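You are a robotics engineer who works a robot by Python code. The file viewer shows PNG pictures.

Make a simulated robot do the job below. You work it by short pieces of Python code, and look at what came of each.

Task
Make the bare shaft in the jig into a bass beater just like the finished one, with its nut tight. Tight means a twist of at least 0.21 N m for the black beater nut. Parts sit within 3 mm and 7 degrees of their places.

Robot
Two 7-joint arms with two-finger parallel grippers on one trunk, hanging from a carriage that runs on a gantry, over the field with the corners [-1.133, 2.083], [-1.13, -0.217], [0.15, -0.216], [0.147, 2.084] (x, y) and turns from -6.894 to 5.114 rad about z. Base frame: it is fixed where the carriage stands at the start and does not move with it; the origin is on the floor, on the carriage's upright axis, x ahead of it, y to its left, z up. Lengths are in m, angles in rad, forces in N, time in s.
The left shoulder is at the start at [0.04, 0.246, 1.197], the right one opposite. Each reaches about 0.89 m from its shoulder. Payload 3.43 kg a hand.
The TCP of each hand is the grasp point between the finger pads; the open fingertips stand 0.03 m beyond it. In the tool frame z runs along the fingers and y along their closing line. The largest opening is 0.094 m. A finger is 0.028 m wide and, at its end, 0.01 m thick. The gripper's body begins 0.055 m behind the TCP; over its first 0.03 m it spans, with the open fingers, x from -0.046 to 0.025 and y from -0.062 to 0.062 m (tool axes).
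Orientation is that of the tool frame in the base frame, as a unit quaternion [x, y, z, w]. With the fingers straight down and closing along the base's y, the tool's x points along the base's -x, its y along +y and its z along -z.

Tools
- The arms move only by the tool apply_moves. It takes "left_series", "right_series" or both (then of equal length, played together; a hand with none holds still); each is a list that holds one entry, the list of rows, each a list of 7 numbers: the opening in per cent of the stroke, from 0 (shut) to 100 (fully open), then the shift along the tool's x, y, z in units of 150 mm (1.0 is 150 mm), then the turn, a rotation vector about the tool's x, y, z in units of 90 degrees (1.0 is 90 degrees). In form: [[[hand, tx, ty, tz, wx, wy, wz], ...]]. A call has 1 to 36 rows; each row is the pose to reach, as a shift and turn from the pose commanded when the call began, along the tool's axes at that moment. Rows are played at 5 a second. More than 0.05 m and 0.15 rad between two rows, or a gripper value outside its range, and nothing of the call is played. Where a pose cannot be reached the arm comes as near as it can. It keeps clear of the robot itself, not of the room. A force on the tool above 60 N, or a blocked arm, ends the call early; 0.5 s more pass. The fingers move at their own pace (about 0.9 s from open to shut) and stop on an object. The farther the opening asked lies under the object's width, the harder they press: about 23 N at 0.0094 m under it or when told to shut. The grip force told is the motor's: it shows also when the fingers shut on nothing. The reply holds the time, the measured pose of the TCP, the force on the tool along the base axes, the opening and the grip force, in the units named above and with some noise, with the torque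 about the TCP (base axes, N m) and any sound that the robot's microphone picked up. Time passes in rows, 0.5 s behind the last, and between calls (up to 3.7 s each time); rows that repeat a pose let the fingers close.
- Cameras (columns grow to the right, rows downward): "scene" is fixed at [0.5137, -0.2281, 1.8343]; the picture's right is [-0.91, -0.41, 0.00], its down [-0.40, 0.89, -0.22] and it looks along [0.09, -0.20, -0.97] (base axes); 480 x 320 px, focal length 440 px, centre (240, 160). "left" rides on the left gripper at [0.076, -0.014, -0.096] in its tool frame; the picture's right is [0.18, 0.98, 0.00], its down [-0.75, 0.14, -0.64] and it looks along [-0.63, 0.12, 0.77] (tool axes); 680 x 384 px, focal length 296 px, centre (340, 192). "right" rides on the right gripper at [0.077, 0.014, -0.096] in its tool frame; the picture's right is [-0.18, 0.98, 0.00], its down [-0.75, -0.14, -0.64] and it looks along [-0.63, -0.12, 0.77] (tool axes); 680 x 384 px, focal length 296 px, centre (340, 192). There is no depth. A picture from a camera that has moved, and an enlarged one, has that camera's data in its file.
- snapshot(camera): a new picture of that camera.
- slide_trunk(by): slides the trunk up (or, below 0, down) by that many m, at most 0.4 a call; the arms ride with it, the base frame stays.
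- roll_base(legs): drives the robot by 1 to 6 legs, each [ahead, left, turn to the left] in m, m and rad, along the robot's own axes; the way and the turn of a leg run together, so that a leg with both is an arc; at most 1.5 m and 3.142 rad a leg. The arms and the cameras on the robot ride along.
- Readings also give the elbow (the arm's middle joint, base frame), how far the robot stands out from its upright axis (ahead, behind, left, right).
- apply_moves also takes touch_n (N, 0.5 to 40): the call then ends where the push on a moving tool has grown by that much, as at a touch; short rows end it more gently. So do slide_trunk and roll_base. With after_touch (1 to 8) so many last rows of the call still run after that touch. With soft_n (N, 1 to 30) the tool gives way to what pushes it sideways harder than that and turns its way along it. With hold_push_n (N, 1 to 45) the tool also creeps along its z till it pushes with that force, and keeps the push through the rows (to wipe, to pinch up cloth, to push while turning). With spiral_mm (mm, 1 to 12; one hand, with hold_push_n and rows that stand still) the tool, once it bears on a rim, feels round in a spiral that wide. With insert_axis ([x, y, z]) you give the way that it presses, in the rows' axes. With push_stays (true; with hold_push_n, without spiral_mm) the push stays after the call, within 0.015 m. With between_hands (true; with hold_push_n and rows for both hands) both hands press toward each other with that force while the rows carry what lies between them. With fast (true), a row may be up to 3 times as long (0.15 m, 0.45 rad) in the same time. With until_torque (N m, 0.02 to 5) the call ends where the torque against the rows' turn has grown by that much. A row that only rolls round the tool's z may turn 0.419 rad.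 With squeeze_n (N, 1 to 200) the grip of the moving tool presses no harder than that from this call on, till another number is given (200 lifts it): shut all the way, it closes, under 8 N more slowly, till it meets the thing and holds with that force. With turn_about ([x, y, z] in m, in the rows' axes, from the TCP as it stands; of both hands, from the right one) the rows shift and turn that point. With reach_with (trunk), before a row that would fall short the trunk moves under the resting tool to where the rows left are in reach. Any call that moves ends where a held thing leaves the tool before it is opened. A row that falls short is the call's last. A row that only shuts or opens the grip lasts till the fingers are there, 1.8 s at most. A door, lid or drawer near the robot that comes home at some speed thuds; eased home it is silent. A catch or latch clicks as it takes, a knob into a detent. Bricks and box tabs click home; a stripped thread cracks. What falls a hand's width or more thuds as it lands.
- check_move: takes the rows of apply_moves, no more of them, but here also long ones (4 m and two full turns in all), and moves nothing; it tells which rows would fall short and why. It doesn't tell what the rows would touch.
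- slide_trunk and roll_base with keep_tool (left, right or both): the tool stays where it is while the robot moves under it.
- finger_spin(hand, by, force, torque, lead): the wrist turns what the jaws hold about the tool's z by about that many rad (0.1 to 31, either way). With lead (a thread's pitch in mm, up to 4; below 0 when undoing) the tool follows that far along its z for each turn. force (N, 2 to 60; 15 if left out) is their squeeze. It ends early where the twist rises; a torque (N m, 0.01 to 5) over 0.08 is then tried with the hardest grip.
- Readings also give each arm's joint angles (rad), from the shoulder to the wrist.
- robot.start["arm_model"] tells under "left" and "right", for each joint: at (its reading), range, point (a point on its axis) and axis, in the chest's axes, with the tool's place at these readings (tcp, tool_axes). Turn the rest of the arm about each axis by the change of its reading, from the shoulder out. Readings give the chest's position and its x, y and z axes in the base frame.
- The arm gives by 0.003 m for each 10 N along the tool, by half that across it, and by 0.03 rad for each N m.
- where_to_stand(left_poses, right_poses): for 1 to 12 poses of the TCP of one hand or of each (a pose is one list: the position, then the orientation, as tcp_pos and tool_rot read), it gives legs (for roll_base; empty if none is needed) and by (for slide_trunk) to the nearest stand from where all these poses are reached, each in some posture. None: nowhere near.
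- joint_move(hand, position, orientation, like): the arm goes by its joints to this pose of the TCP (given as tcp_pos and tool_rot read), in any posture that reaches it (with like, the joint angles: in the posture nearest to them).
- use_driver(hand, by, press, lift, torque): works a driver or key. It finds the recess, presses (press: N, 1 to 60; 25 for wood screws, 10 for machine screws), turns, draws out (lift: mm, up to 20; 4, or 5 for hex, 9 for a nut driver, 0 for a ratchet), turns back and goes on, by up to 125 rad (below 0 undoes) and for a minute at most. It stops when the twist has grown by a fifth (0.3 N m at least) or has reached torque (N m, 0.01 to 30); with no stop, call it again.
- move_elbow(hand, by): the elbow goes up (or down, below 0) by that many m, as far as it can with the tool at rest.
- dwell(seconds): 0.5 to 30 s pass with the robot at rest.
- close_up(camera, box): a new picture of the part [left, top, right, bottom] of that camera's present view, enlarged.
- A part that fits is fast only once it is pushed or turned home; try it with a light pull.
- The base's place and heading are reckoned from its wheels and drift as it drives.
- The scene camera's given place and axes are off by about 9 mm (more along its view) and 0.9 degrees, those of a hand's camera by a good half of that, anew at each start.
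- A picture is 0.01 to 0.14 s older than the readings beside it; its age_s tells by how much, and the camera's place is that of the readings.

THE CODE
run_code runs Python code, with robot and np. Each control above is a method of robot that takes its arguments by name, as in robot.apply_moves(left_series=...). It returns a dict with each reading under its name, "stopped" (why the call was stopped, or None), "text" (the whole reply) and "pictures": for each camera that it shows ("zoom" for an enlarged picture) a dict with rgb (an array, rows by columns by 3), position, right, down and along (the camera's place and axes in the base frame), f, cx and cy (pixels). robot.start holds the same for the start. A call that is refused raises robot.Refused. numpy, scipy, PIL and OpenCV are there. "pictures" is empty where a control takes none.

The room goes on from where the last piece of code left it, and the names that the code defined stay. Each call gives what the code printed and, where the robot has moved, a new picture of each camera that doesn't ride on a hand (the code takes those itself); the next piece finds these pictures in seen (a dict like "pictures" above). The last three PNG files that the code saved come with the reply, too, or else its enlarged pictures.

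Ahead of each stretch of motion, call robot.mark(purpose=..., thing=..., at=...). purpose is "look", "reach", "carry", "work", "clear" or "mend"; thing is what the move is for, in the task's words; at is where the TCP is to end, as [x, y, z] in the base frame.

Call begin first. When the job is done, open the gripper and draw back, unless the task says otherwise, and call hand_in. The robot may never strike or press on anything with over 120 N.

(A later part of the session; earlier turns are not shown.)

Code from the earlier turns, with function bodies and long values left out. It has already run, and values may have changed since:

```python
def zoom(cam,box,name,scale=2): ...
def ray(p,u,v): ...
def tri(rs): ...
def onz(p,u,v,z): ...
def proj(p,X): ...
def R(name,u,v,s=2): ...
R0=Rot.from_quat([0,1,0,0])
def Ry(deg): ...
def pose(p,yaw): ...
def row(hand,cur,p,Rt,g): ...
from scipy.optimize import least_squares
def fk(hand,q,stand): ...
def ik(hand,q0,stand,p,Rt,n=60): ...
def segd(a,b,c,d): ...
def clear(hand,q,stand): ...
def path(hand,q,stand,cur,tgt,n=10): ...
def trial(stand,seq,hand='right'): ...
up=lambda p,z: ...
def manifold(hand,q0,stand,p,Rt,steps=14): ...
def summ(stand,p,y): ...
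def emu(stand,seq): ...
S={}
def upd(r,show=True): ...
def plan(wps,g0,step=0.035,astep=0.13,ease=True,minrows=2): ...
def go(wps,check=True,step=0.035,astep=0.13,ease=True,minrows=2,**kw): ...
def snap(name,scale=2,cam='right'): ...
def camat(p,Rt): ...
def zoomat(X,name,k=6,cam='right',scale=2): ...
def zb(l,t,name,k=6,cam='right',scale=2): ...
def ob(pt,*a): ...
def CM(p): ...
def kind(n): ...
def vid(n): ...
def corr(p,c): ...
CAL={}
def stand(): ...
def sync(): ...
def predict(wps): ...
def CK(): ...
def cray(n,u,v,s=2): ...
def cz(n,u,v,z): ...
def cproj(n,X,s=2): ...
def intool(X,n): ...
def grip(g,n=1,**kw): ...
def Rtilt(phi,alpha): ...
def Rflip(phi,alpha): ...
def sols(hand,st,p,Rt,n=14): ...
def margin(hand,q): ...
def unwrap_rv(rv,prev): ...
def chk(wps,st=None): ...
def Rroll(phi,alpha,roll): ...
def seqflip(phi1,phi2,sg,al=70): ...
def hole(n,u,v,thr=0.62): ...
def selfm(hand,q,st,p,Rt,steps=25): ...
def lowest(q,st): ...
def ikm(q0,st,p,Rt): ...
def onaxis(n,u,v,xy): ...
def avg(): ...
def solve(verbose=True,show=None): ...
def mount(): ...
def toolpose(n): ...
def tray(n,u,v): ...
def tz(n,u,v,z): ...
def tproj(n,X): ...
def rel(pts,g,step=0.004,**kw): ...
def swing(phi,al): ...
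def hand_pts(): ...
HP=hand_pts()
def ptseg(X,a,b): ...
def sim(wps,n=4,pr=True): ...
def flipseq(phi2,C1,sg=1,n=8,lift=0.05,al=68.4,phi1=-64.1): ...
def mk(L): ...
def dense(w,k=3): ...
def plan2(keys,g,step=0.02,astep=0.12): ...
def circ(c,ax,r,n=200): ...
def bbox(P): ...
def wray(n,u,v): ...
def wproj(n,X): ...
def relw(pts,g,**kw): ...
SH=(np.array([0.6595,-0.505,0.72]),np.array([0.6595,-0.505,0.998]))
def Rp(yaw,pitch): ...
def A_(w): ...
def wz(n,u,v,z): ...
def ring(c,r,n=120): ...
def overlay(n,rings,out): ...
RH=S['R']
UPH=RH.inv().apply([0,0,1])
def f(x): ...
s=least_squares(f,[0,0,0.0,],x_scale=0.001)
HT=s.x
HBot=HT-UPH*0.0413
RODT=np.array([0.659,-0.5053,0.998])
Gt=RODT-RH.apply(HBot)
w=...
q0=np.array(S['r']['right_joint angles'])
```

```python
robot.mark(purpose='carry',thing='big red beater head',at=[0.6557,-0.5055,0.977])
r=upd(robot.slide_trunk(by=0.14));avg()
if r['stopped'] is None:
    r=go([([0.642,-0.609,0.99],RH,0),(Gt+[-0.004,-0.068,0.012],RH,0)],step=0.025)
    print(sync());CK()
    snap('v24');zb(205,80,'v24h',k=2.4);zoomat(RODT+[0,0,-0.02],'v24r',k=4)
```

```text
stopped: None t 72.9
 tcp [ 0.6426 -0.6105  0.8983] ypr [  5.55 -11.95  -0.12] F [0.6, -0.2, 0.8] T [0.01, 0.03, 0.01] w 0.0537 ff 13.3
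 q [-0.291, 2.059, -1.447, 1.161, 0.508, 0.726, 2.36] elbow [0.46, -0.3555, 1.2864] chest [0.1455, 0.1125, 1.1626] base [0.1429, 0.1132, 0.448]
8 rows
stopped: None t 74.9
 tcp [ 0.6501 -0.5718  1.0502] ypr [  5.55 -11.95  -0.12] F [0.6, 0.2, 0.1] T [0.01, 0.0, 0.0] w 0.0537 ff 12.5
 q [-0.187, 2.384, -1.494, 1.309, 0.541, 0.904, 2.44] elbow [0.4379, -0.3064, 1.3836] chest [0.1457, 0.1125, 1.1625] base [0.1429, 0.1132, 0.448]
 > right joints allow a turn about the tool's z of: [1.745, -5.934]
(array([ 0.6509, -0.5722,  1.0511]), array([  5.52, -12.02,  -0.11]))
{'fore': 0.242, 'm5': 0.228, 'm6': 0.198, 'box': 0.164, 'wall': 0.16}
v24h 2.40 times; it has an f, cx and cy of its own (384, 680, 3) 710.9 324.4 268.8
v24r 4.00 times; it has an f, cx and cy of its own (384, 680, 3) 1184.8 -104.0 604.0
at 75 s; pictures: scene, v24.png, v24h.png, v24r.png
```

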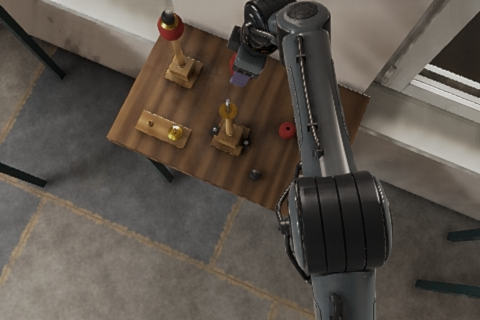

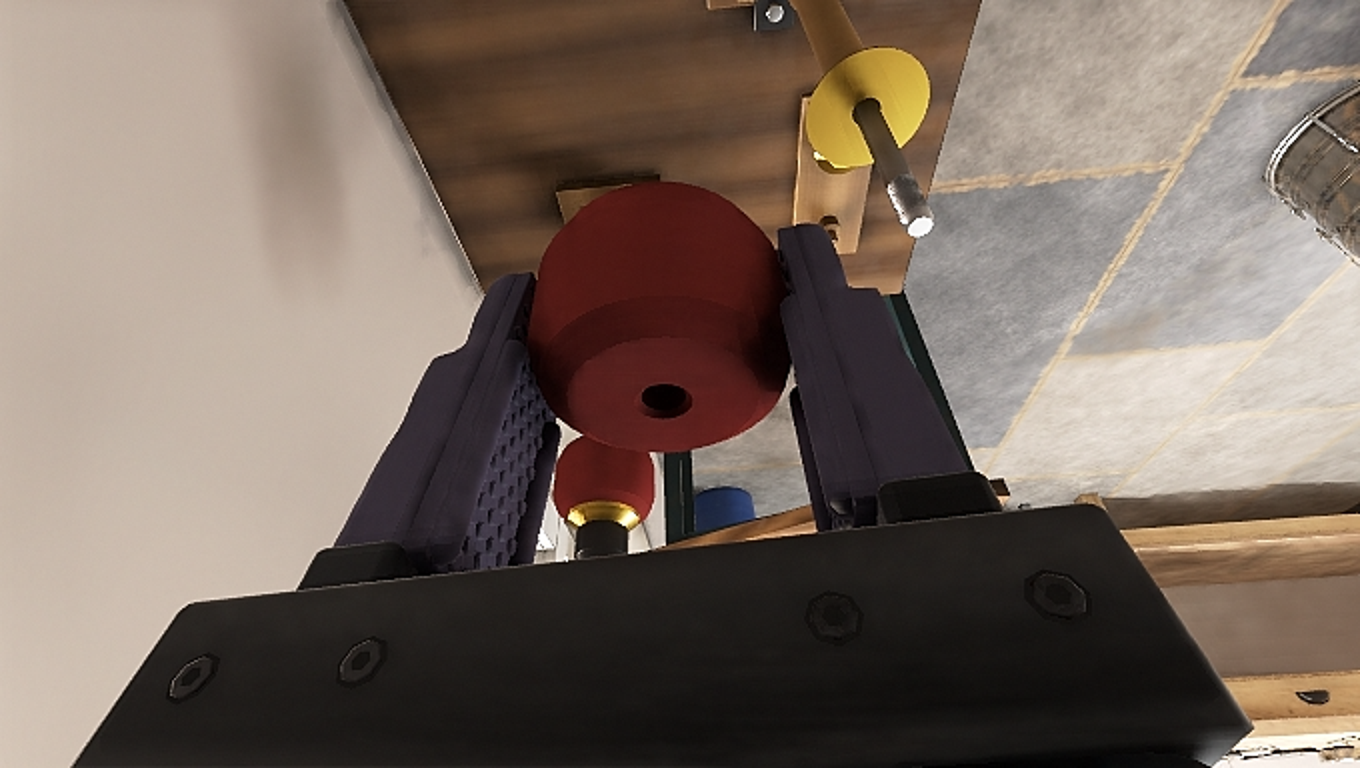

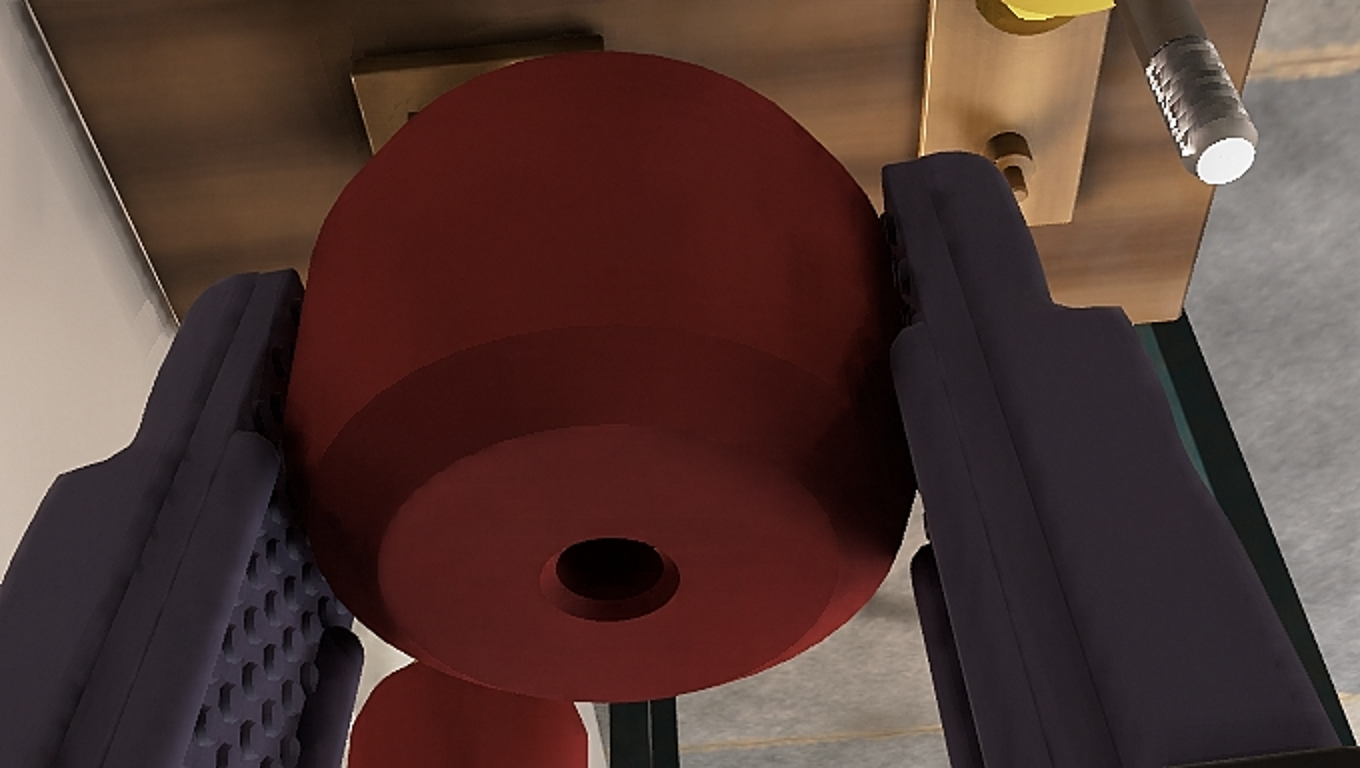

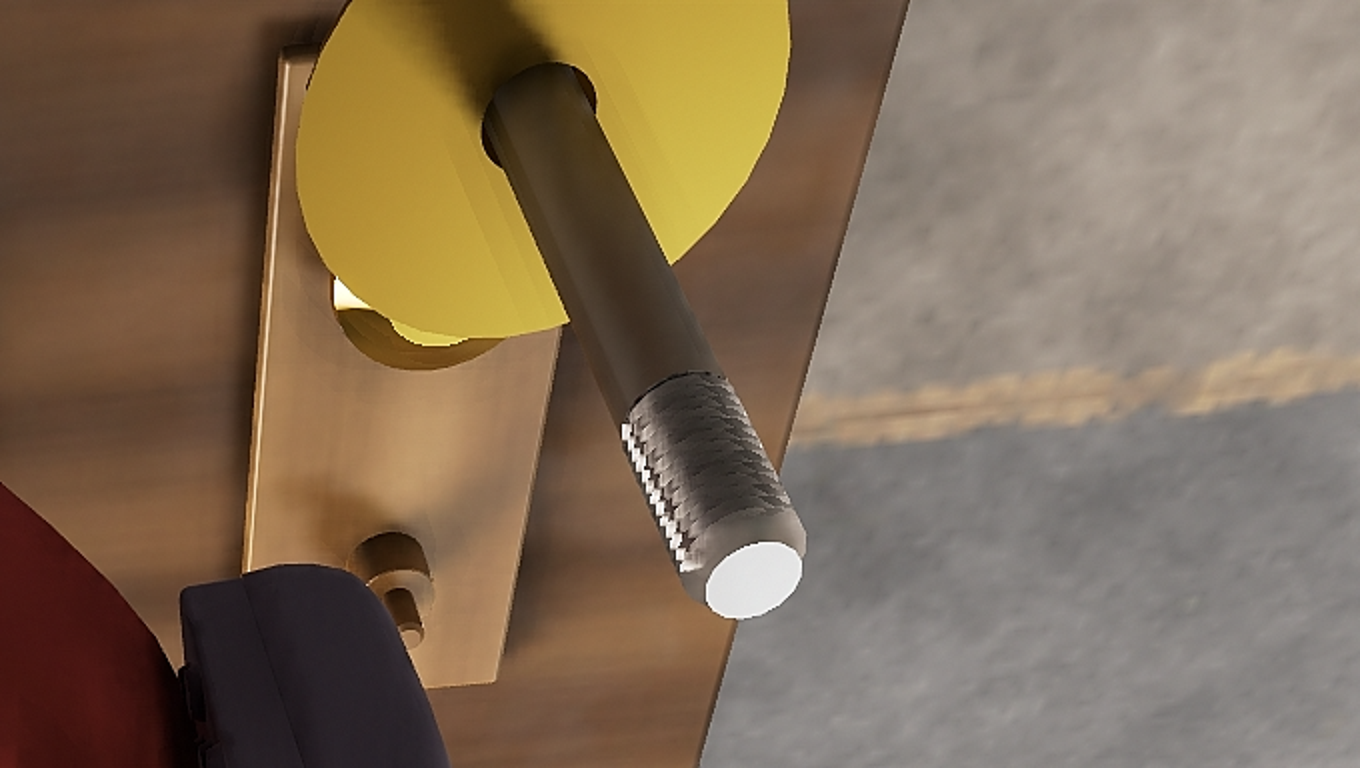

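```python
zoom('scene',[195,88,275,141],'s_v24')
ob('rodtop',('v24r',754,580),('s_rod',396,155),('v16r',703,517));ob('peg2',('v24r',413,638));ob('bolt2',('v24',775,14))
solve(show=['rodtop','collar','peg2'])
tp,tR=toolpose('v24r');print(tp,(tR*R0.inv()).as_euler('ZYX',degrees=True))
RODT=CAL['P']['rodtop']
print('washer hole',wz('v24r',539,117,0.9385))
DL=RODT-(tp+tR.apply(HBot));print('delta',DL,'head axis',tR.apply(UPH))
```

```text
s_v24 6.00 times; it has an f, cx and cy of its own (320, 480, 3) 2637.6 270.0 433.0
cost 57.897355713527574 right mount [ 0.0041 -0.0006  0.0051  0.0012 -0.0019  0.0009] sd [0.0003 0.0005 0.0008 0.0017 0.0016 0.0011] tool [ 0.0135 -0.0137  0.0288  0.0009]
collar [ 0.6592 -0.505   0.9326] [0.0008 0.0006 0.0011]
peg2 [ 0.8658 -0.4549  0.752 ] [0.0005 0.0004 0.0008]
rodtop [ 0.6597 -0.5055  1.    ] [0.0006 0.0005 0.0009]
big residuals [(('white', 's_nut'), array([-5.1,  0.6])), (('red', 's_rod'), array([-5.3, -0.8]))]
[ 0.6508 -0.5731  1.0507] [  5.4976 -11.9948  -0.1421]
washer hole [ 0.6603 -0.5052  0.9385]
delta [ 0.0056  0.0675 -0.0119] head axis [-0.0011  0.0008  1.    ]
at 75 s; pictures: s_v24.png
```

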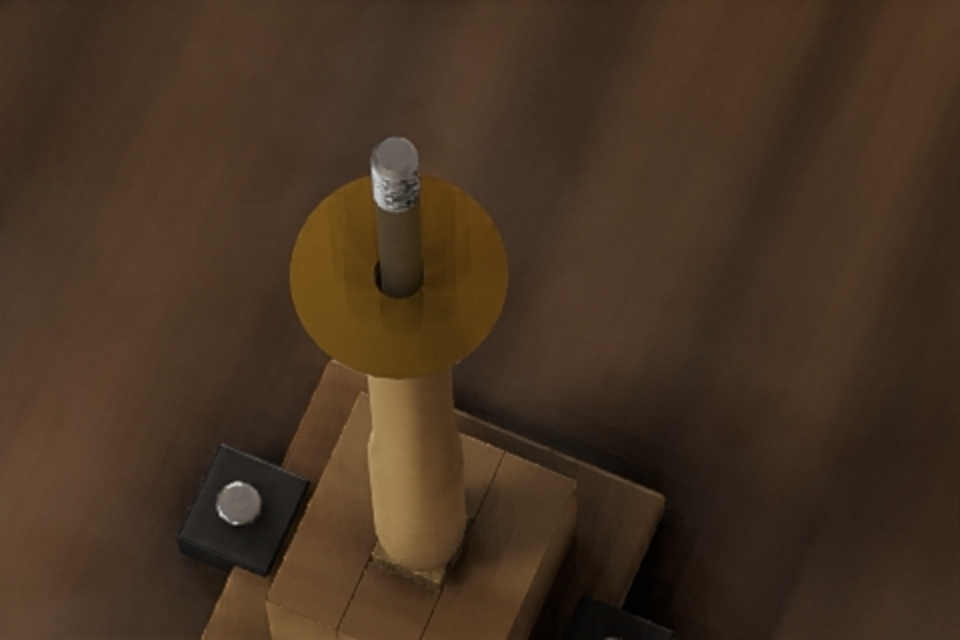

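```python
_ls=least_squares
def least_squares(f,x0,**kw):
    if kw.get('loss')=='soft_l1': kw.update(loss='linear',max_nfev=40);kw.pop('f_scale')
    return _ls(f,x0,**kw)
solve(show=['rodtop','collar','peg1','cup1','nut2'])
def f(x):
    c=x[:3]
    return np.r_[bbox(tproj('v23h',circ(c,UPH,0.0191)))-[379,423,840,703],bbox(tproj('v23h',circ(c,UPH,0.00583)))-[540,537,680,621]]
s=least_squares(f,[0,0,0.0],x_scale=0.001);HT=s.x;HBot=HT-UPH*0.0413;print(HT,HBot)
tp,tR=toolpose('v24r');RODT=CAL['P']['rodtop']
DL=RODT-(tp+tR.apply(HBot));print('delta',DL)
```

```text
cost 29.743812274616154 right mount [ 0.0041 -0.0013  0.0067  0.0013 -0.0018  0.0009] sd [0.0003 0.0005 0.0007 0.0016 0.0016 0.0011] tool [ 0.0135 -0.0135  0.0296  0.0007]
collar [ 0.6594 -0.505   0.9311] [0.0007 0.0005 0.001 ]
cup1 [ 0.7939 -0.4551  0.7453] [0.0004 0.0004 0.0007]
nut2 [ 0.5612 -0.4364  0.7391] [0.0005 0.0004 0.0009]
peg1 [ 0.7937 -0.455   0.7504] [0.0004 0.0004 0.0007]
rodtop [ 0.6594 -0.5055  0.9991] [0.0006 0.0005 0.0008]
big residuals []
[-0.0038 -0.0002 -0.0015] [ 0.0047 -0.0001  0.039 ]
delta [ 0.0055  0.0671 -0.0124]
at 75 s; pictures: none, as the robot has not moved
```

```python
avg();tR_=S['R']
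r=relw([[0.003,0.035,-0.001],[0.0052,0.062,-0.004],[0.0055,0.0671,-0.0092]],0,step=0.014)
CK();snap('v25');zb(250,0,'v25w',k=4)
```

```text
stopped: None t 76.3
 tcp [ 0.6556 -0.5061  1.0389] ypr [  5.55 -11.95  -0.12] F [-0.3, -0.2, 0.1] T [0.03, 0.03, 0.01] w 0.0537 ff 12.4
 q [-0.278, 2.534, -1.424, 1.566, 0.532, 0.761, 2.459] elbow [0.4533, -0.2579, 1.4124] chest [0.1457, 0.1124, 1.1631] base [0.1429, 0.1132, 0.448]
 > right joints allow a turn about the tool's z of: [1.571, -5.934]
 moved [-0.0096  0.0657  0.0134]
{'fore': 0.237, 'm5': 0.227, 'm6': 0.181, 'box': 0.147, 'wall': 0.221}
v25w 4.00 times; it has an f, cx and cy of its own (384, 680, 3) 1184.8 360.0 768.0
at 76 s; pictures: scene, v25.png, v25w.png
```

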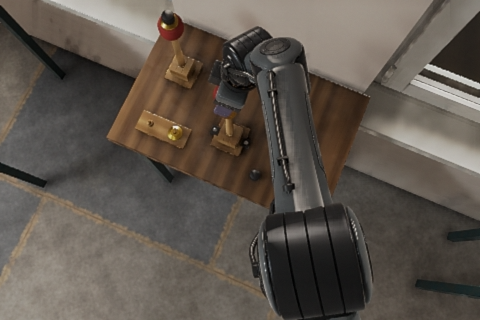

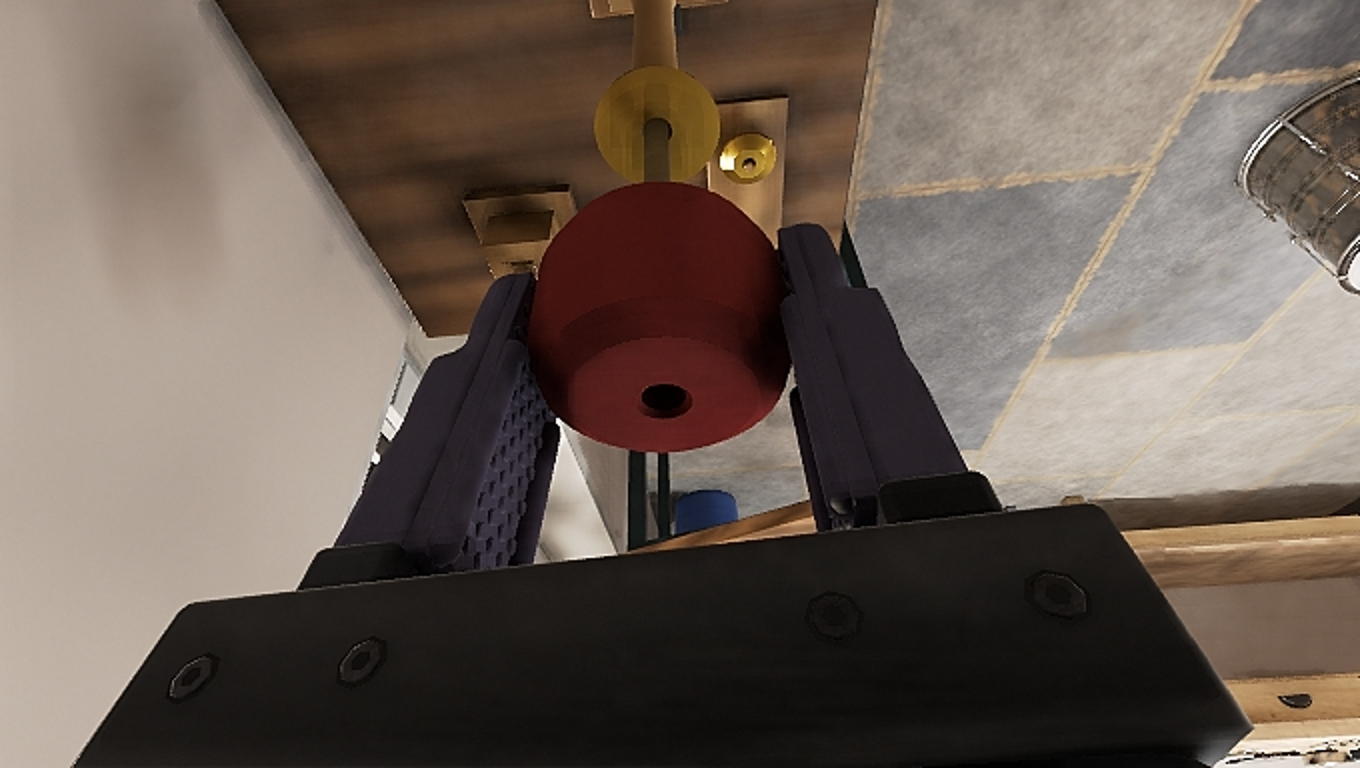

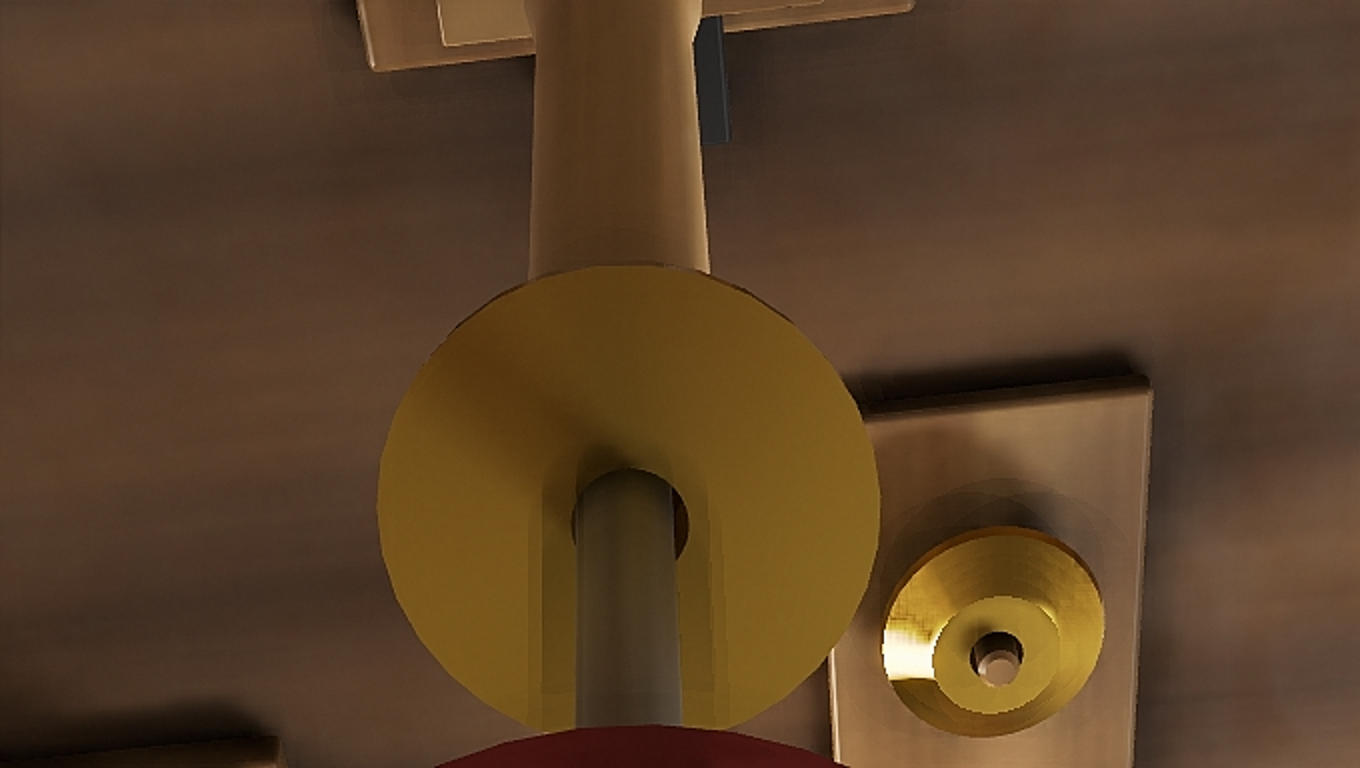

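```python
def axis_off(n,u,v,P0,ax,dist):
    """point on the ray at the plane 'dist' below P0 (tool frame); offset from the part's axis"""
    o,d=tray(n,u,v);Q=P0-ax*dist;X=o+d*((Q-o)@ax)/(d@ax);return X-Q
gap=(S['p']+S['R'].apply(HBot))[2]-0.9381;print('height over washer',gap)
for dd in (gap-0.001,gap,gap+0.001): print(dd,S['R'].apply(axis_off('v25w',625.5,514,HBot,UPH,dd)))
```

```text
height over washer 0.06221801505163549
0.06121801505163549 [-0.002  -0.0001 -0.    ]
0.06221801505163549 [-0.0015 -0.0002 -0.    ]
0.06321801505163549 [-0.001  -0.0002 -0.    ]
at 76 s; pictures: none, as the robot has not moved
```

```python
def f(x): return bbox(tproj('v25w',circ(x,UPH,0.0191)))[:3]-[377,265,880]
s=least_squares(f,HBot-UPH*0.062,x_scale=0.001);print('washer centre rel. head bottom',S['R'].apply(s.x-HBot))
def f(x): return bbox(tproj('v4w',circ(np.array([x[0],x[1],0.0]) + [0,0,x[2]],np.array([0,0,-1.]),0.0191)))-[370,156,878,586]
s=least_squares(f,[0,0,0.024],x_scale=0.001);tp4,tR4=toolpose('v4w');print('size check',tp4+tR4.apply(s.x),CAL['P']['wash'])
```

```text
washer centre rel. head bottom [-0.0014  0.0001 -0.0605]
size check [ 0.6296 -0.4322  0.7297] [ 0.6309 -0.4332  0.7278]
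at 76 s; pictures: none, as the robot has not moved
```

```python
avg();tR_=S['R']
r=relw([[-0.001,0,-0.0008],[-0.001,0,-0.008],[-0.001,0,-0.064]],0,step=0.003,touch_n=5)
CK();zb(205,40,'v26h',k=2)
```

```text
stopped: None t 81.0
 tcp [ 0.656  -0.5056  0.978 ] ypr [  5.66 -11.95  -0.13] F [-0.7, 0.9, 1.9] T [-0.01, 0.05, -0.03] w 0.0537 ff 12.5
 q [-0.361, 2.438, -1.384, 1.585, 0.527, 0.632, 2.433] elbow [0.4753, -0.2725, 1.3841] chest [0.1459, 0.1114, 1.1619] base [0.1429, 0.1132, 0.448]
 > right joints allow a turn about the tool's z of: [1.571, -5.934]
 moved [0.0134 0.0008 0.0603]
{'fore': 0.181, 'm5': 0.175, 'm6': 0.117, 'box': 0.083, 'wall': 0.217}
v26h 2.00 times; it has an f, cx and cy of its own (384, 680, 3) 592.4 270.0 304.0
at 81 s; pictures: scene, v26h.png
```

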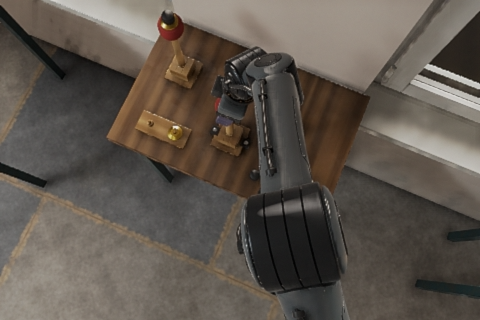

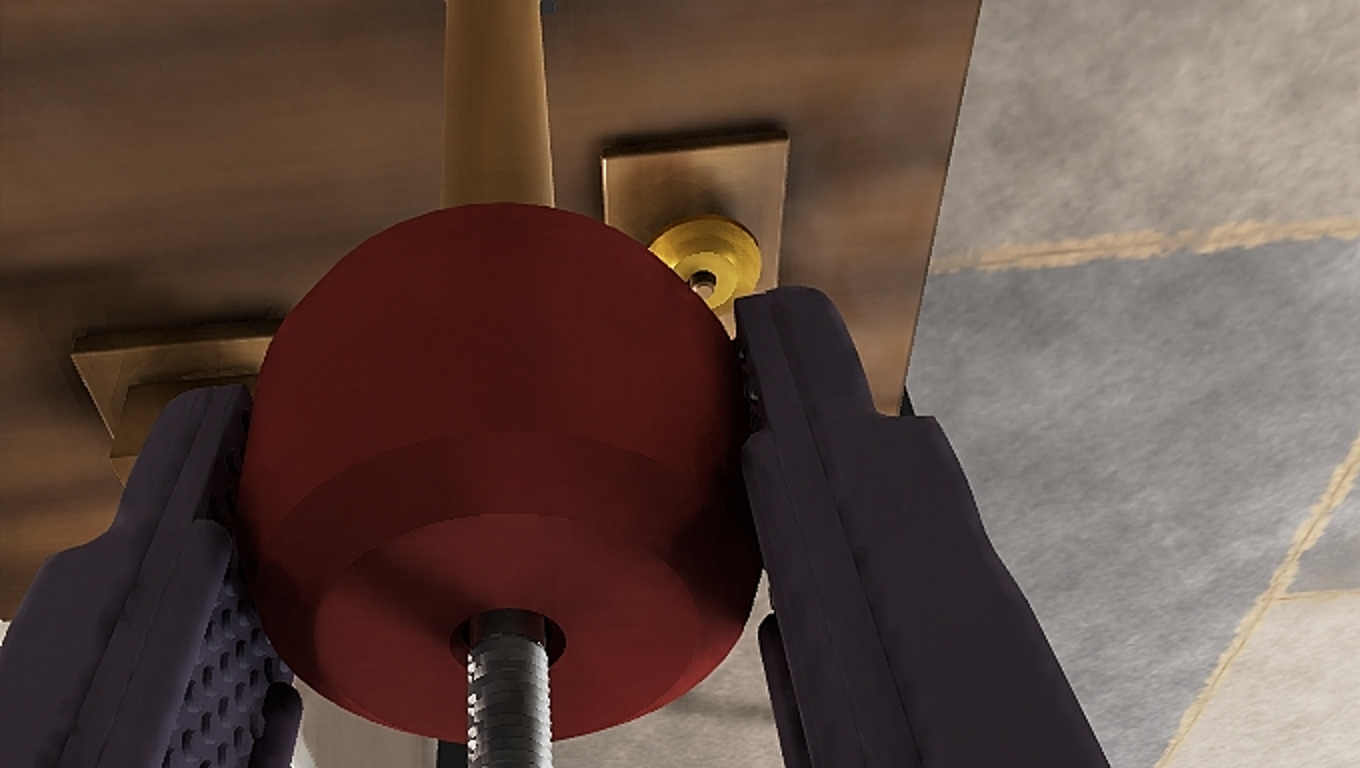

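```python
CUP=np.array([0.7939,-0.4551,0.7393]);OW=np.array([0,0,0.025])
avg();q0=np.array(S['r']['right_joint angles']);s0=stand()
def simst(q,st,c,wps):
    for p,Rt in wps:
        q,e=path('right',q,st,c,(np.array(p),Rt),6);c=(np.array(p),Rt);X=Rt.apply(HP)+p
        hd=np.linalg.norm(X-[0.6595,-0.505,0.96],axis=1).min()-0.031
        print('  ',np.round(p,3),'e%.3f'%e,q.round(1),'m%.2f arm%.3f hand%.3f head%.3f'%(margin('right',q),min(clear('right',q,st)[0].values()),ptseg(X,*SH).min()-0.01,hd),fk('right',q,st)[0][3].round(2))
    return q,c
for yaw,pit,dz in [(-10,0,-0.08),(-10,6,-0.05)]:
    Rw=Rp(yaw,pit);G=CUP-Rw.apply(OW);print(yaw,pit,dz)
    q,c=simst(q0,s0,(S['p'],S['R']),[([0.65,-0.505,1.04],RH),([0.73,-0.45,1.035],Rp(0,6)),([0.785,-0.445,0.95],Rw),(G+[0,0,0.03-dz],Rw)])
    s1=(*s0[:3],s0[3]+dz);c=(c[0]+[0,0,dz],c[1])
    q,c=simst(q,s1,c,[(G,Rw),(G+[0,0.005,0.2],Rw),([0.73,-0.46,1.04],Rw),(RODT+[0,0,0.005]-Rw.apply(OW),Rw),(RODT+[0,0,-0.015]-Rw.apply(OW),Rw)])
```

```text
-10 0 -0.08
   [ 0.65  -0.505  1.04 ] e0.000 [-0.1  2.5 -1.4  1.6  0.2  0.8  2.3] m0.03 arm0.148 hand0.031 head0.031 [ 0.42 -0.28  1.42]
   [ 0.73  -0.45   1.035] e0.000 [-0.3  2.5 -1.1  1.5  0.1  0.9  2.5] m0.05 arm0.158 hand0.053 head0.045 [ 0.47 -0.25  1.4 ]
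   [ 0.785 -0.445  0.95 ] e0.000 [-0.6  2.3 -0.8  1.2 -0.   0.9  2.7] m0.23 arm0.133 hand0.069 head0.072 [ 0.53 -0.27  1.33]
   [ 0.794 -0.455  0.874] e0.000 [-0.8  2.2 -0.6  1.1  0.   0.9  2.7] m0.30 arm0.089 hand0.053 head0.032 [ 0.55 -0.28  1.27]
   [ 0.794 -0.455  0.764] e0.000 [-0.9  2.2 -0.6  1.1  0.   0.9  2.7] m0.23 arm0.063 hand0.053 head0.056 [ 0.56 -0.28  1.17]
   [ 0.794 -0.45   0.964] e0.000 [-0.5  2.4 -0.9  1.1 -0.   1.1  2.7] m0.15 arm0.147 hand0.075 head0.081 [ 0.52 -0.25  1.28]
   [ 0.73 -0.46  1.04] e0.000 [-0.2  2.5 -0.9  1.3 -0.4  1.2  2.3] m0.04 arm0.166 hand0.043 head0.041 [ 0.46 -0.25  1.33]
   [ 0.659 -0.505  1.029] e0.000 [-0.1  2.5 -1.1  1.4 -0.4  1.1  2.2] m0.03 arm0.136 hand0.029 head0.024 [ 0.42 -0.27  1.34]
   [ 0.659 -0.505  1.009] e0.000 [-0.1  2.5 -1.1  1.4 -0.4  1.1  2.2] m0.06 arm0.116 hand0.029 head0.013 [ 0.42 -0.28  1.34]
-10 6 -0.05
   [ 0.65  -0.505  1.04 ] e0.000 [-0.1  2.5 -1.4  1.6  0.2  0.8  2.3] m0.03 arm0.148 hand0.031 head0.031 [ 0.42 -0.28  1.42]
   [ 0.73  -0.45   1.035] e0.000 [-0.3  2.5 -1.1  1.5  0.1  0.9  2.5] m0.05 arm0.158 hand0.053 head0.045 [ 0.47 -0.25  1.4 ]
   [ 0.785 -0.445  0.95 ] e0.000 [-0.5  2.3 -0.8  1.3  0.   0.8  2.7] m0.22 arm0.121 hand0.064 head0.063 [ 0.52 -0.27  1.34]
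   [ 0.791 -0.455  0.844] e0.000 [-0.8  2.2 -0.6  1.2  0.   0.7  2.7] m0.32 arm0.058 hand0.052 head0.031 [ 0.54 -0.29  1.27]
   [ 0.791 -0.455  0.764] e0.000 [-0.9  2.1 -0.6  1.1  0.   0.7  2.7] m0.24 arm0.052 hand0.052 head0.065 [ 0.55 -0.29  1.19]
   [ 0.791 -0.45   0.964] e0.000 [-0.5  2.4 -0.9  1.3 -0.   0.9  2.7] m0.16 arm0.135 hand0.067 head0.071 [ 0.5  -0.26  1.31]
   [ 0.73 -0.46  1.04] e0.000 [-0.2  2.5 -1.   1.4 -0.2  1.   2.5] m0.03 arm0.161 hand0.046 head0.042 [ 0.44 -0.26  1.37]
   [ 0.657 -0.505  1.029] e0.000 [-0.   2.5 -1.2  1.5 -0.2  0.9  2.3] m0.03 arm0.136 hand0.029 head0.023 [ 0.4  -0.28  1.37]
   [ 0.657 -0.505  1.009] e0.000 [-0.   2.5 -1.2  1.5 -0.2  0.9  2.3] m0.06 arm0.116 hand0.029 head0.012 [ 0.4  -0.29  1.37]
at 81 s; pictures: none, as the robot has not moved
```

```python
Rw=Rp(-10,0);G=CUP-Rw.apply(OW)
robot.mark(purpose='clear',thing='big red beater head',at=[0.71,-0.50,1.0])
r=upd(robot.apply_moves(right_series=[[[75,0,0,0,0,0,0]]]));S['g']=75;avg()
wp=[([0.675,-0.5035,0.992],Rp(5.5,11),75),([0.715,-0.497,1.003],Rp(3,8),75),([0.775,-0.458,0.985],Rp(-6,3),60),([0.7925,-0.452,0.93],Rw,55),(G+[0,0,0.105],Rw,55)]
sim(A_([(p,R_) for p,R_,g in wp]))
robot.mark(purpose='reach',thing='upper brass washer',at=[float(x) for x in G])
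r=go(wp,step=0.028)
if r and r['stopped'] is None:
    CK()
    r=upd(robot.slide_trunk(by=-0.08));print(sync());CK()
    snap('v27');zoomat(CUP,'v27w',k=4)
```

```text
stopped: None t 81.5
 tcp [ 0.6569 -0.5054  0.9742] ypr [  5.66 -11.95  -0.13] F [-1.0, 0.0, 0.6] T [-0.02, -0.04, 0.01] w 0.0712 ff 0.0
 q [-0.363, 2.436, -1.382, 1.583, 0.525, 0.63, 2.433] elbow [0.4749, -0.2736, 1.3841] chest [0.1456, 0.1116, 1.1617] base [0.1429, 0.1132, 0.448]
 > right joints allow a turn about the tool's z of: [1.571, -5.934]
[ 0.675 -0.503  0.992] e0.000 [-0.4  2.4 -1.3  1.5  0.5  0.7  2.5] m0.12 low0.38 arm0.10 hand: shaft 0.027 fin 0.140 z 0.960 [ 0.48 -0.27  1.38]
[ 0.715 -0.497  1.003] e0.000 [-0.4  2.4 -1.2  1.4  0.5  0.8  2.6] m0.13 low0.39 arm0.11 hand: shaft 0.043 fin 0.115 z 0.971 [ 0.49 -0.27  1.37]
[ 0.775 -0.458  0.985] e0.000 [-0.6  2.4 -1.   1.3  0.3  0.9  2.8] m0.16 low0.38 arm0.14 hand: shaft 0.072 fin 0.100 z 0.954 [ 0.53 -0.25  1.35]
[ 0.792 -0.452  0.93 ] e0.000 [-0.8  2.3 -0.8  1.1  0.3  0.9  2.9] m0.12 low0.32 arm0.12 hand: shaft 0.058 fin 0.092 z 0.900 [ 0.55 -0.26  1.3 ]
[ 0.794 -0.455  0.869] e0.000 [-0.9  2.2 -0.7  1.1  0.3  0.9  2.9] m0.12 low0.26 arm0.09 hand: shaft 0.053 fin 0.088 z 0.839 [ 0.56 -0.27  1.26]
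11 rows
stopped: None t 84.1
 tcp [ 0.7936 -0.4556  0.8714] ypr [-9.98 -0.23  0.02] F [0.6, -0.8, 0.4] T [-0.06, 0.0, 0.03] w 0.0524 ff 0.0
 q [-0.819, 2.189, -0.588, 1.103, -0.091, 0.869, 2.623] elbow [0.5471, -0.2864, 1.2681] chest [0.1456, 0.1114, 1.1621] base [0.1429, 0.1132, 0.448]
 > right joints allow a turn about the tool's z of: [1.222, -6.283]
{'fore': 0.112, 'm5': 0.103, 'm6': 0.086, 'box': 0.113, 'wall': 0.284}
stopped: None t 85.6
 tcp [ 0.7932 -0.4555  0.7919] ypr [-9.98 -0.23  0.02] F [0.9, -0.1, 0.8] T [0.01, 0.0, -0.02] w 0.0524 ff 0.1
 q [-0.801, 2.175, -0.562, 1.101, -0.159, 0.867, 2.573] elbow [0.5467, -0.2922, 1.1896] chest [0.1452, 0.1108, 1.0829] base [0.143, 0.1132, 0.448]
(array([ 0.7931, -0.4565,  0.7924]), array([-9.9 , -0.26, -0.14]))
{'fore': 0.075, 'm5': 0.075, 'm6': 0.069, 'box': 0.112, 'wall': 0.285}
v27w 4.00 times; it has an f, cx and cy of its own (384, 680, 3) 1184.8 328.0 452.0
at 86 s; pictures: scene, v27.png, v27w.png
```

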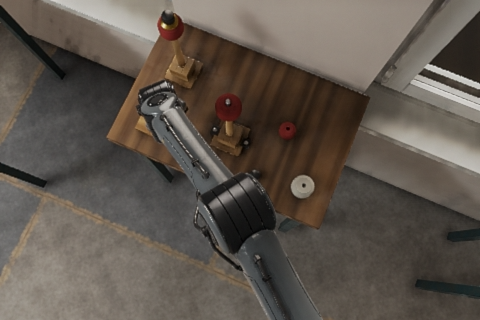

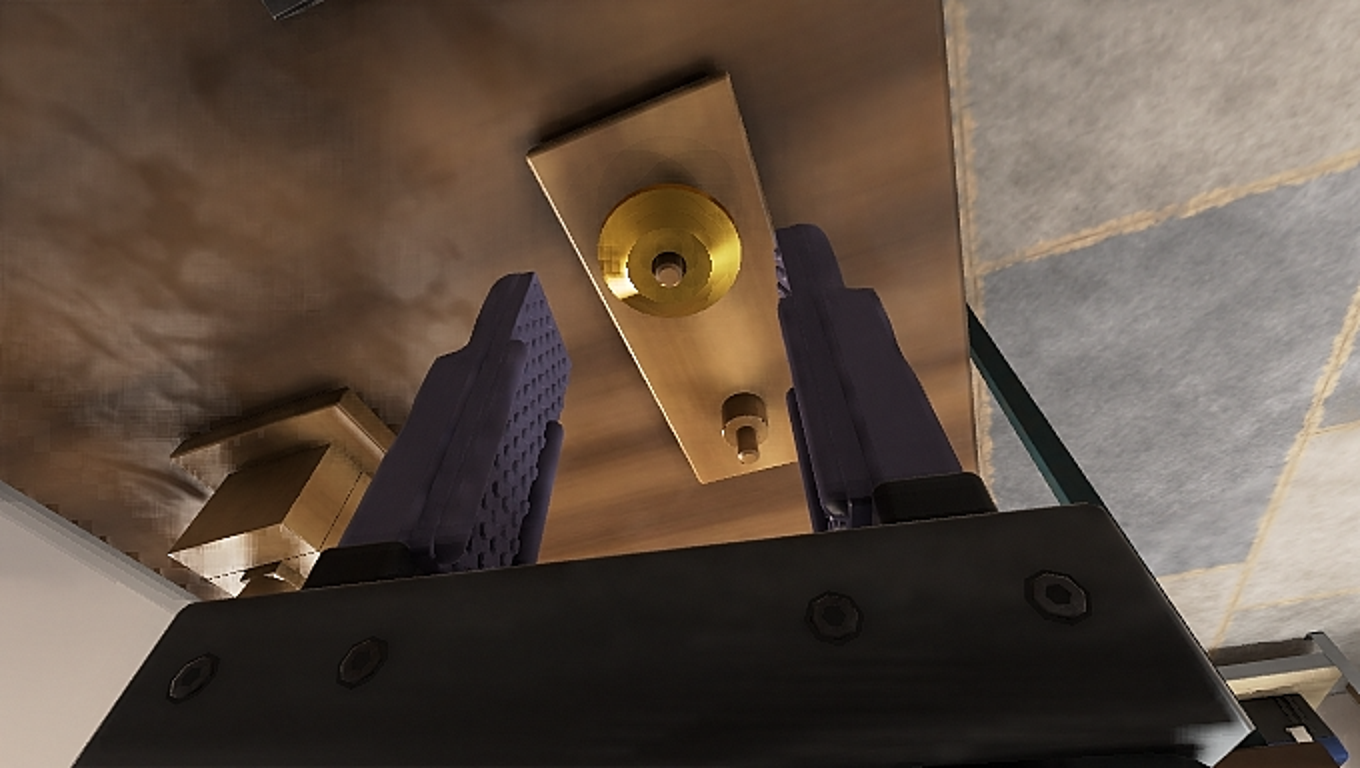

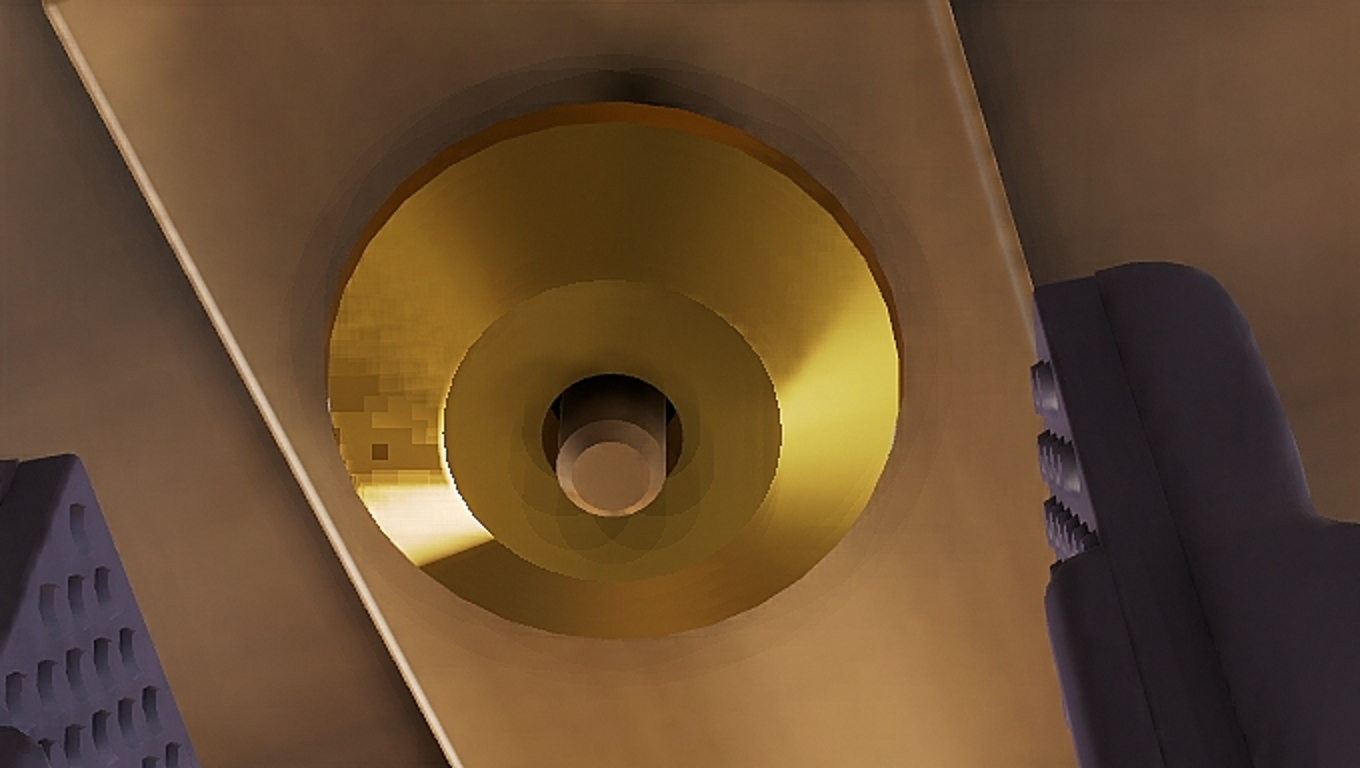

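```python
ob('peg1',('v27w',611,478));ob('cup1',('v27w',612,437));ob('tr1',('v27w',46,4));ob('peg2',('v27',749,457));ob('tr2',('v27',702,484))
solve(show=['cup1'])
tp,tR=toolpose('v27w');d=tR.inv().apply(CAL['P']['cup1']-[0,0,0.006]-tp)-np.array([0,0,0.0245]);print(d)
avg()
if abs(d[0])<0.004 and abs(d[1])<0.004 and 0.022<d[2]<0.034:
    r=rel([list(d*[0.9,0.9,0.6]),list(d)],55,step=0.008)
    r=upd(robot.apply_moves(right_series=[[[0,0,0,0,0,0,0]]],squeeze_n=6));S['g']=0;avg()
    zb(227,92,'v28w',k=3)
```

```text
cost 32.74530047628485 right mount [ 0.0042 -0.0013  0.0065  0.0016 -0.0024  0.0011] sd [0.0002 0.0004 0.0007 0.0016 0.0015 0.001 ] tool [ 0.0136 -0.0135  0.0296  0.0007]
cup1 [ 0.7938 -0.4552  0.7452] [0.0004 0.0004 0.0007]
big residuals []
[-0.0008  0.0008  0.0293]
stopped: None t 86.7
 tcp [ 0.7935 -0.4529  0.762 ] ypr [-9.98 -0.23  0.02] F [0.5, 0.5, -0.7] T [0.01, 0.01, -0.02] w 0.0524 ff 0.0
 q [-0.899, 2.14, -0.482, 1.068, -0.154, 0.836, 2.576] elbow [0.5499, -0.2935, 1.1674] chest [0.1448, 0.1109, 1.0829] base [0.1429, 0.1132, 0.448]
 > right joints allow a turn about the tool's z of: [1.222, -6.109]
 moved [0.0003 0.0023 0.0296]
stopped: None t 88.7
 tcp [ 0.7927 -0.4556  0.7618] ypr [-10.21  -0.09   0.24] F [0.2, -0.1, -0.1] T [0.01, 0.02, -0.03] w 0.038 ff 6.1
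 q [-0.904, 2.135, -0.475, 1.058, -0.154, 0.845, 2.58] elbow [0.5488, -0.2968, 1.1658] chest [0.1448, 0.1108, 1.0829] base [0.1429, 0.1132, 0.448]
 > right joints allow a turn about the tool's z of: [1.222, -6.109]
v28w 3.00 times; it has an f, cx and cy of its own (384, 680, 3) 888.6 340.0 300.0
at 89 s; pictures: scene, v28w.png
```

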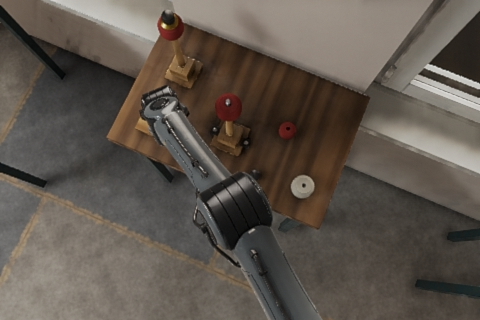

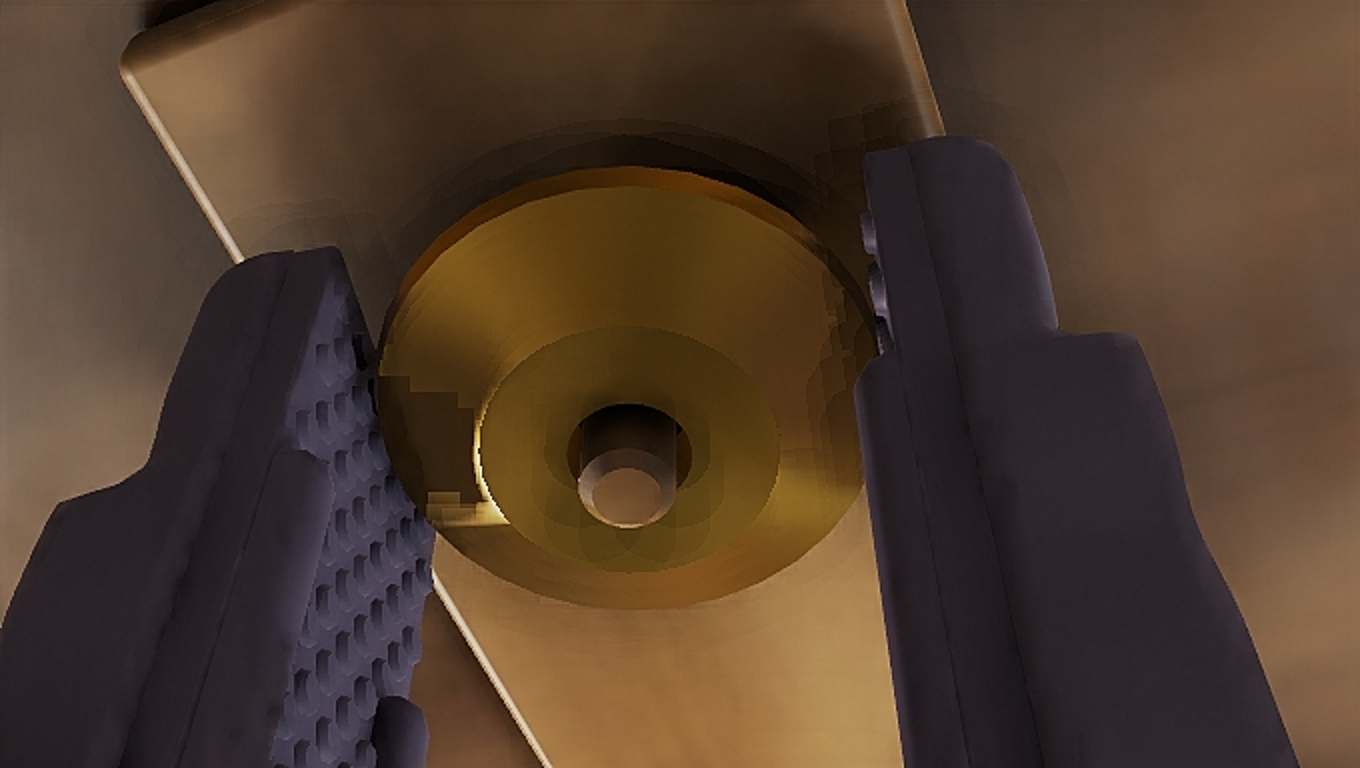

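```python
avg();Rw=S['R'];UPW=Rw.inv().apply([0,0,1]);RODT=CAL['P']['rodtop']
def fitcup(n,hb,fb,ob_):
    def f(x):
        return np.r_[bbox(tproj(n,circ(x,UPW,0.00457)))[:3]-hb,bbox(tproj(n,circ(x,UPW,0.01105)))-fb,bbox(tproj(n,circ(x-UPW*0.007,UPW,0.0193)))[1]-ob_[0],bbox(tproj(n,circ(x-UPW*0.005,UPW,0.0193)))[3]-ob_[1]]
    s=least_squares(f,[0,0,0.018],x_scale=0.001);print(s.x,s.fun.round(1));return s.x
WT=fitcup('v28w',[568,403,692],[480,326,779,573],[166,610]);print('world',S['p']+Rw.apply(WT))
WB=WT-UPW*0.007
Gt=RODT-Rw.apply(WB);print(Gt)
p0=S['p']
wp=[(p0+[0,0,0.012],Rw,0),(p0+[0,0,0.03],Rw,0),([0.79,-0.453,0.93],Rw,0),([0.755,-0.468,1.025],Rw,0),(Gt+[0.024,0.0,0.011],Rw,0)]
sim(A_([(p,R_) for p,R_,g in wp]));print(chk([(p,R_) for p,R_,g in wp]+[(Gt,Rw),(Gt-[0,0,0.018],Rw)]))
```

```text
[-0.0004 -0.      0.0167] [-0.5 -0.6  0.1 -1.1 -1.9  1.5 -1.3  2.5  1.3]
world [ 0.794  -0.4555  0.7451]
[ 0.659  -0.5054  1.0228]
[ 0.794 -0.456  0.774] e0.000 [-0.9  2.1 -0.5  1.1 -0.2  0.9  2.6] m0.29 low0.16 arm0.07 hand: shaft 0.052 fin 0.088 z 0.744 [ 0.55 -0.29  1.17]
[ 0.794 -0.456  0.792] e0.000 [-0.8  2.2 -0.5  1.1 -0.2  0.9  2.6] m0.35 low0.18 arm0.07 hand: shaft 0.052 fin 0.088 z 0.762 [ 0.54 -0.29  1.19]
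[ 0.79  -0.453  0.93 ] e0.000 [-0.5  2.3 -0.8  1.2 -0.2  1.1  2.5] m0.22 low0.32 arm0.12 hand: shaft 0.056 fin 0.091 z 0.900 [ 0.51 -0.27  1.26]
[ 0.755 -0.468  1.025] e0.000 [-0.3  2.5 -0.9  1.2 -0.3  1.2  2.5] m0.10 low0.40 arm0.16 hand: shaft 0.065 fin 0.115 z 0.995 [ 0.48 -0.26  1.31]
[ 0.683 -0.505  1.034] e0.000 [-0.2  2.5 -1.1  1.3 -0.2  1.2  2.4] m0.05 low0.40 arm0.14 hand: shaft 0.025 fin 0.145 z 1.004 [ 0.44 -0.27  1.34]
every row is in reach
at 89 s; pictures: scene
```

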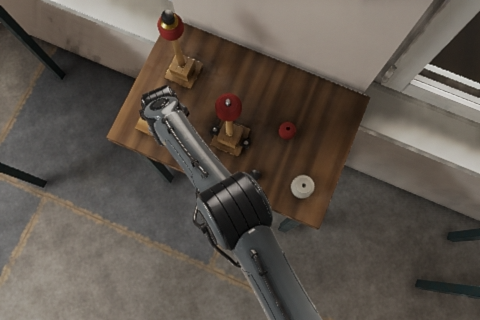

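```python
robot.mark(purpose='carry',thing='upper brass washer',at=[0.659,-0.5054,1.009])
r=go(wp,step=0.016)
print(sync());CK()
snap('v29');zb(227,60,'v29w',k=3)
```

```text
24 rows
stopped: None t 93.8
 tcp [ 0.6833 -0.504   1.0333] ypr [-10.21  -0.09   0.24] F [-0.1, 0.2, -0.5] T [0.0, 0.02, 0.02] w 0.0379 ff 6.2
 q [-0.171, 2.519, -1.1, 1.335, -0.265, 1.159, 2.332] elbow [0.4386, -0.2659, 1.3373] chest [0.1448, 0.1107, 1.083] base [0.1429, 0.1132, 0.448]
 > right joints allow a turn about the tool's z of: [1.396, -6.283]
(array([ 0.6836, -0.5046,  1.0347]), array([-10.14,  -0.29,   0.19]))
{'fore': 0.209, 'm5': 0.192, 'm6': 0.175, 'box': 0.142, 'wall': 0.255}
v29w 3.00 times; it has an f, cx and cy of its own (384, 680, 3) 888.6 340.0 396.0
at 94 s; pictures: scene, v29.png, v29w.png
```

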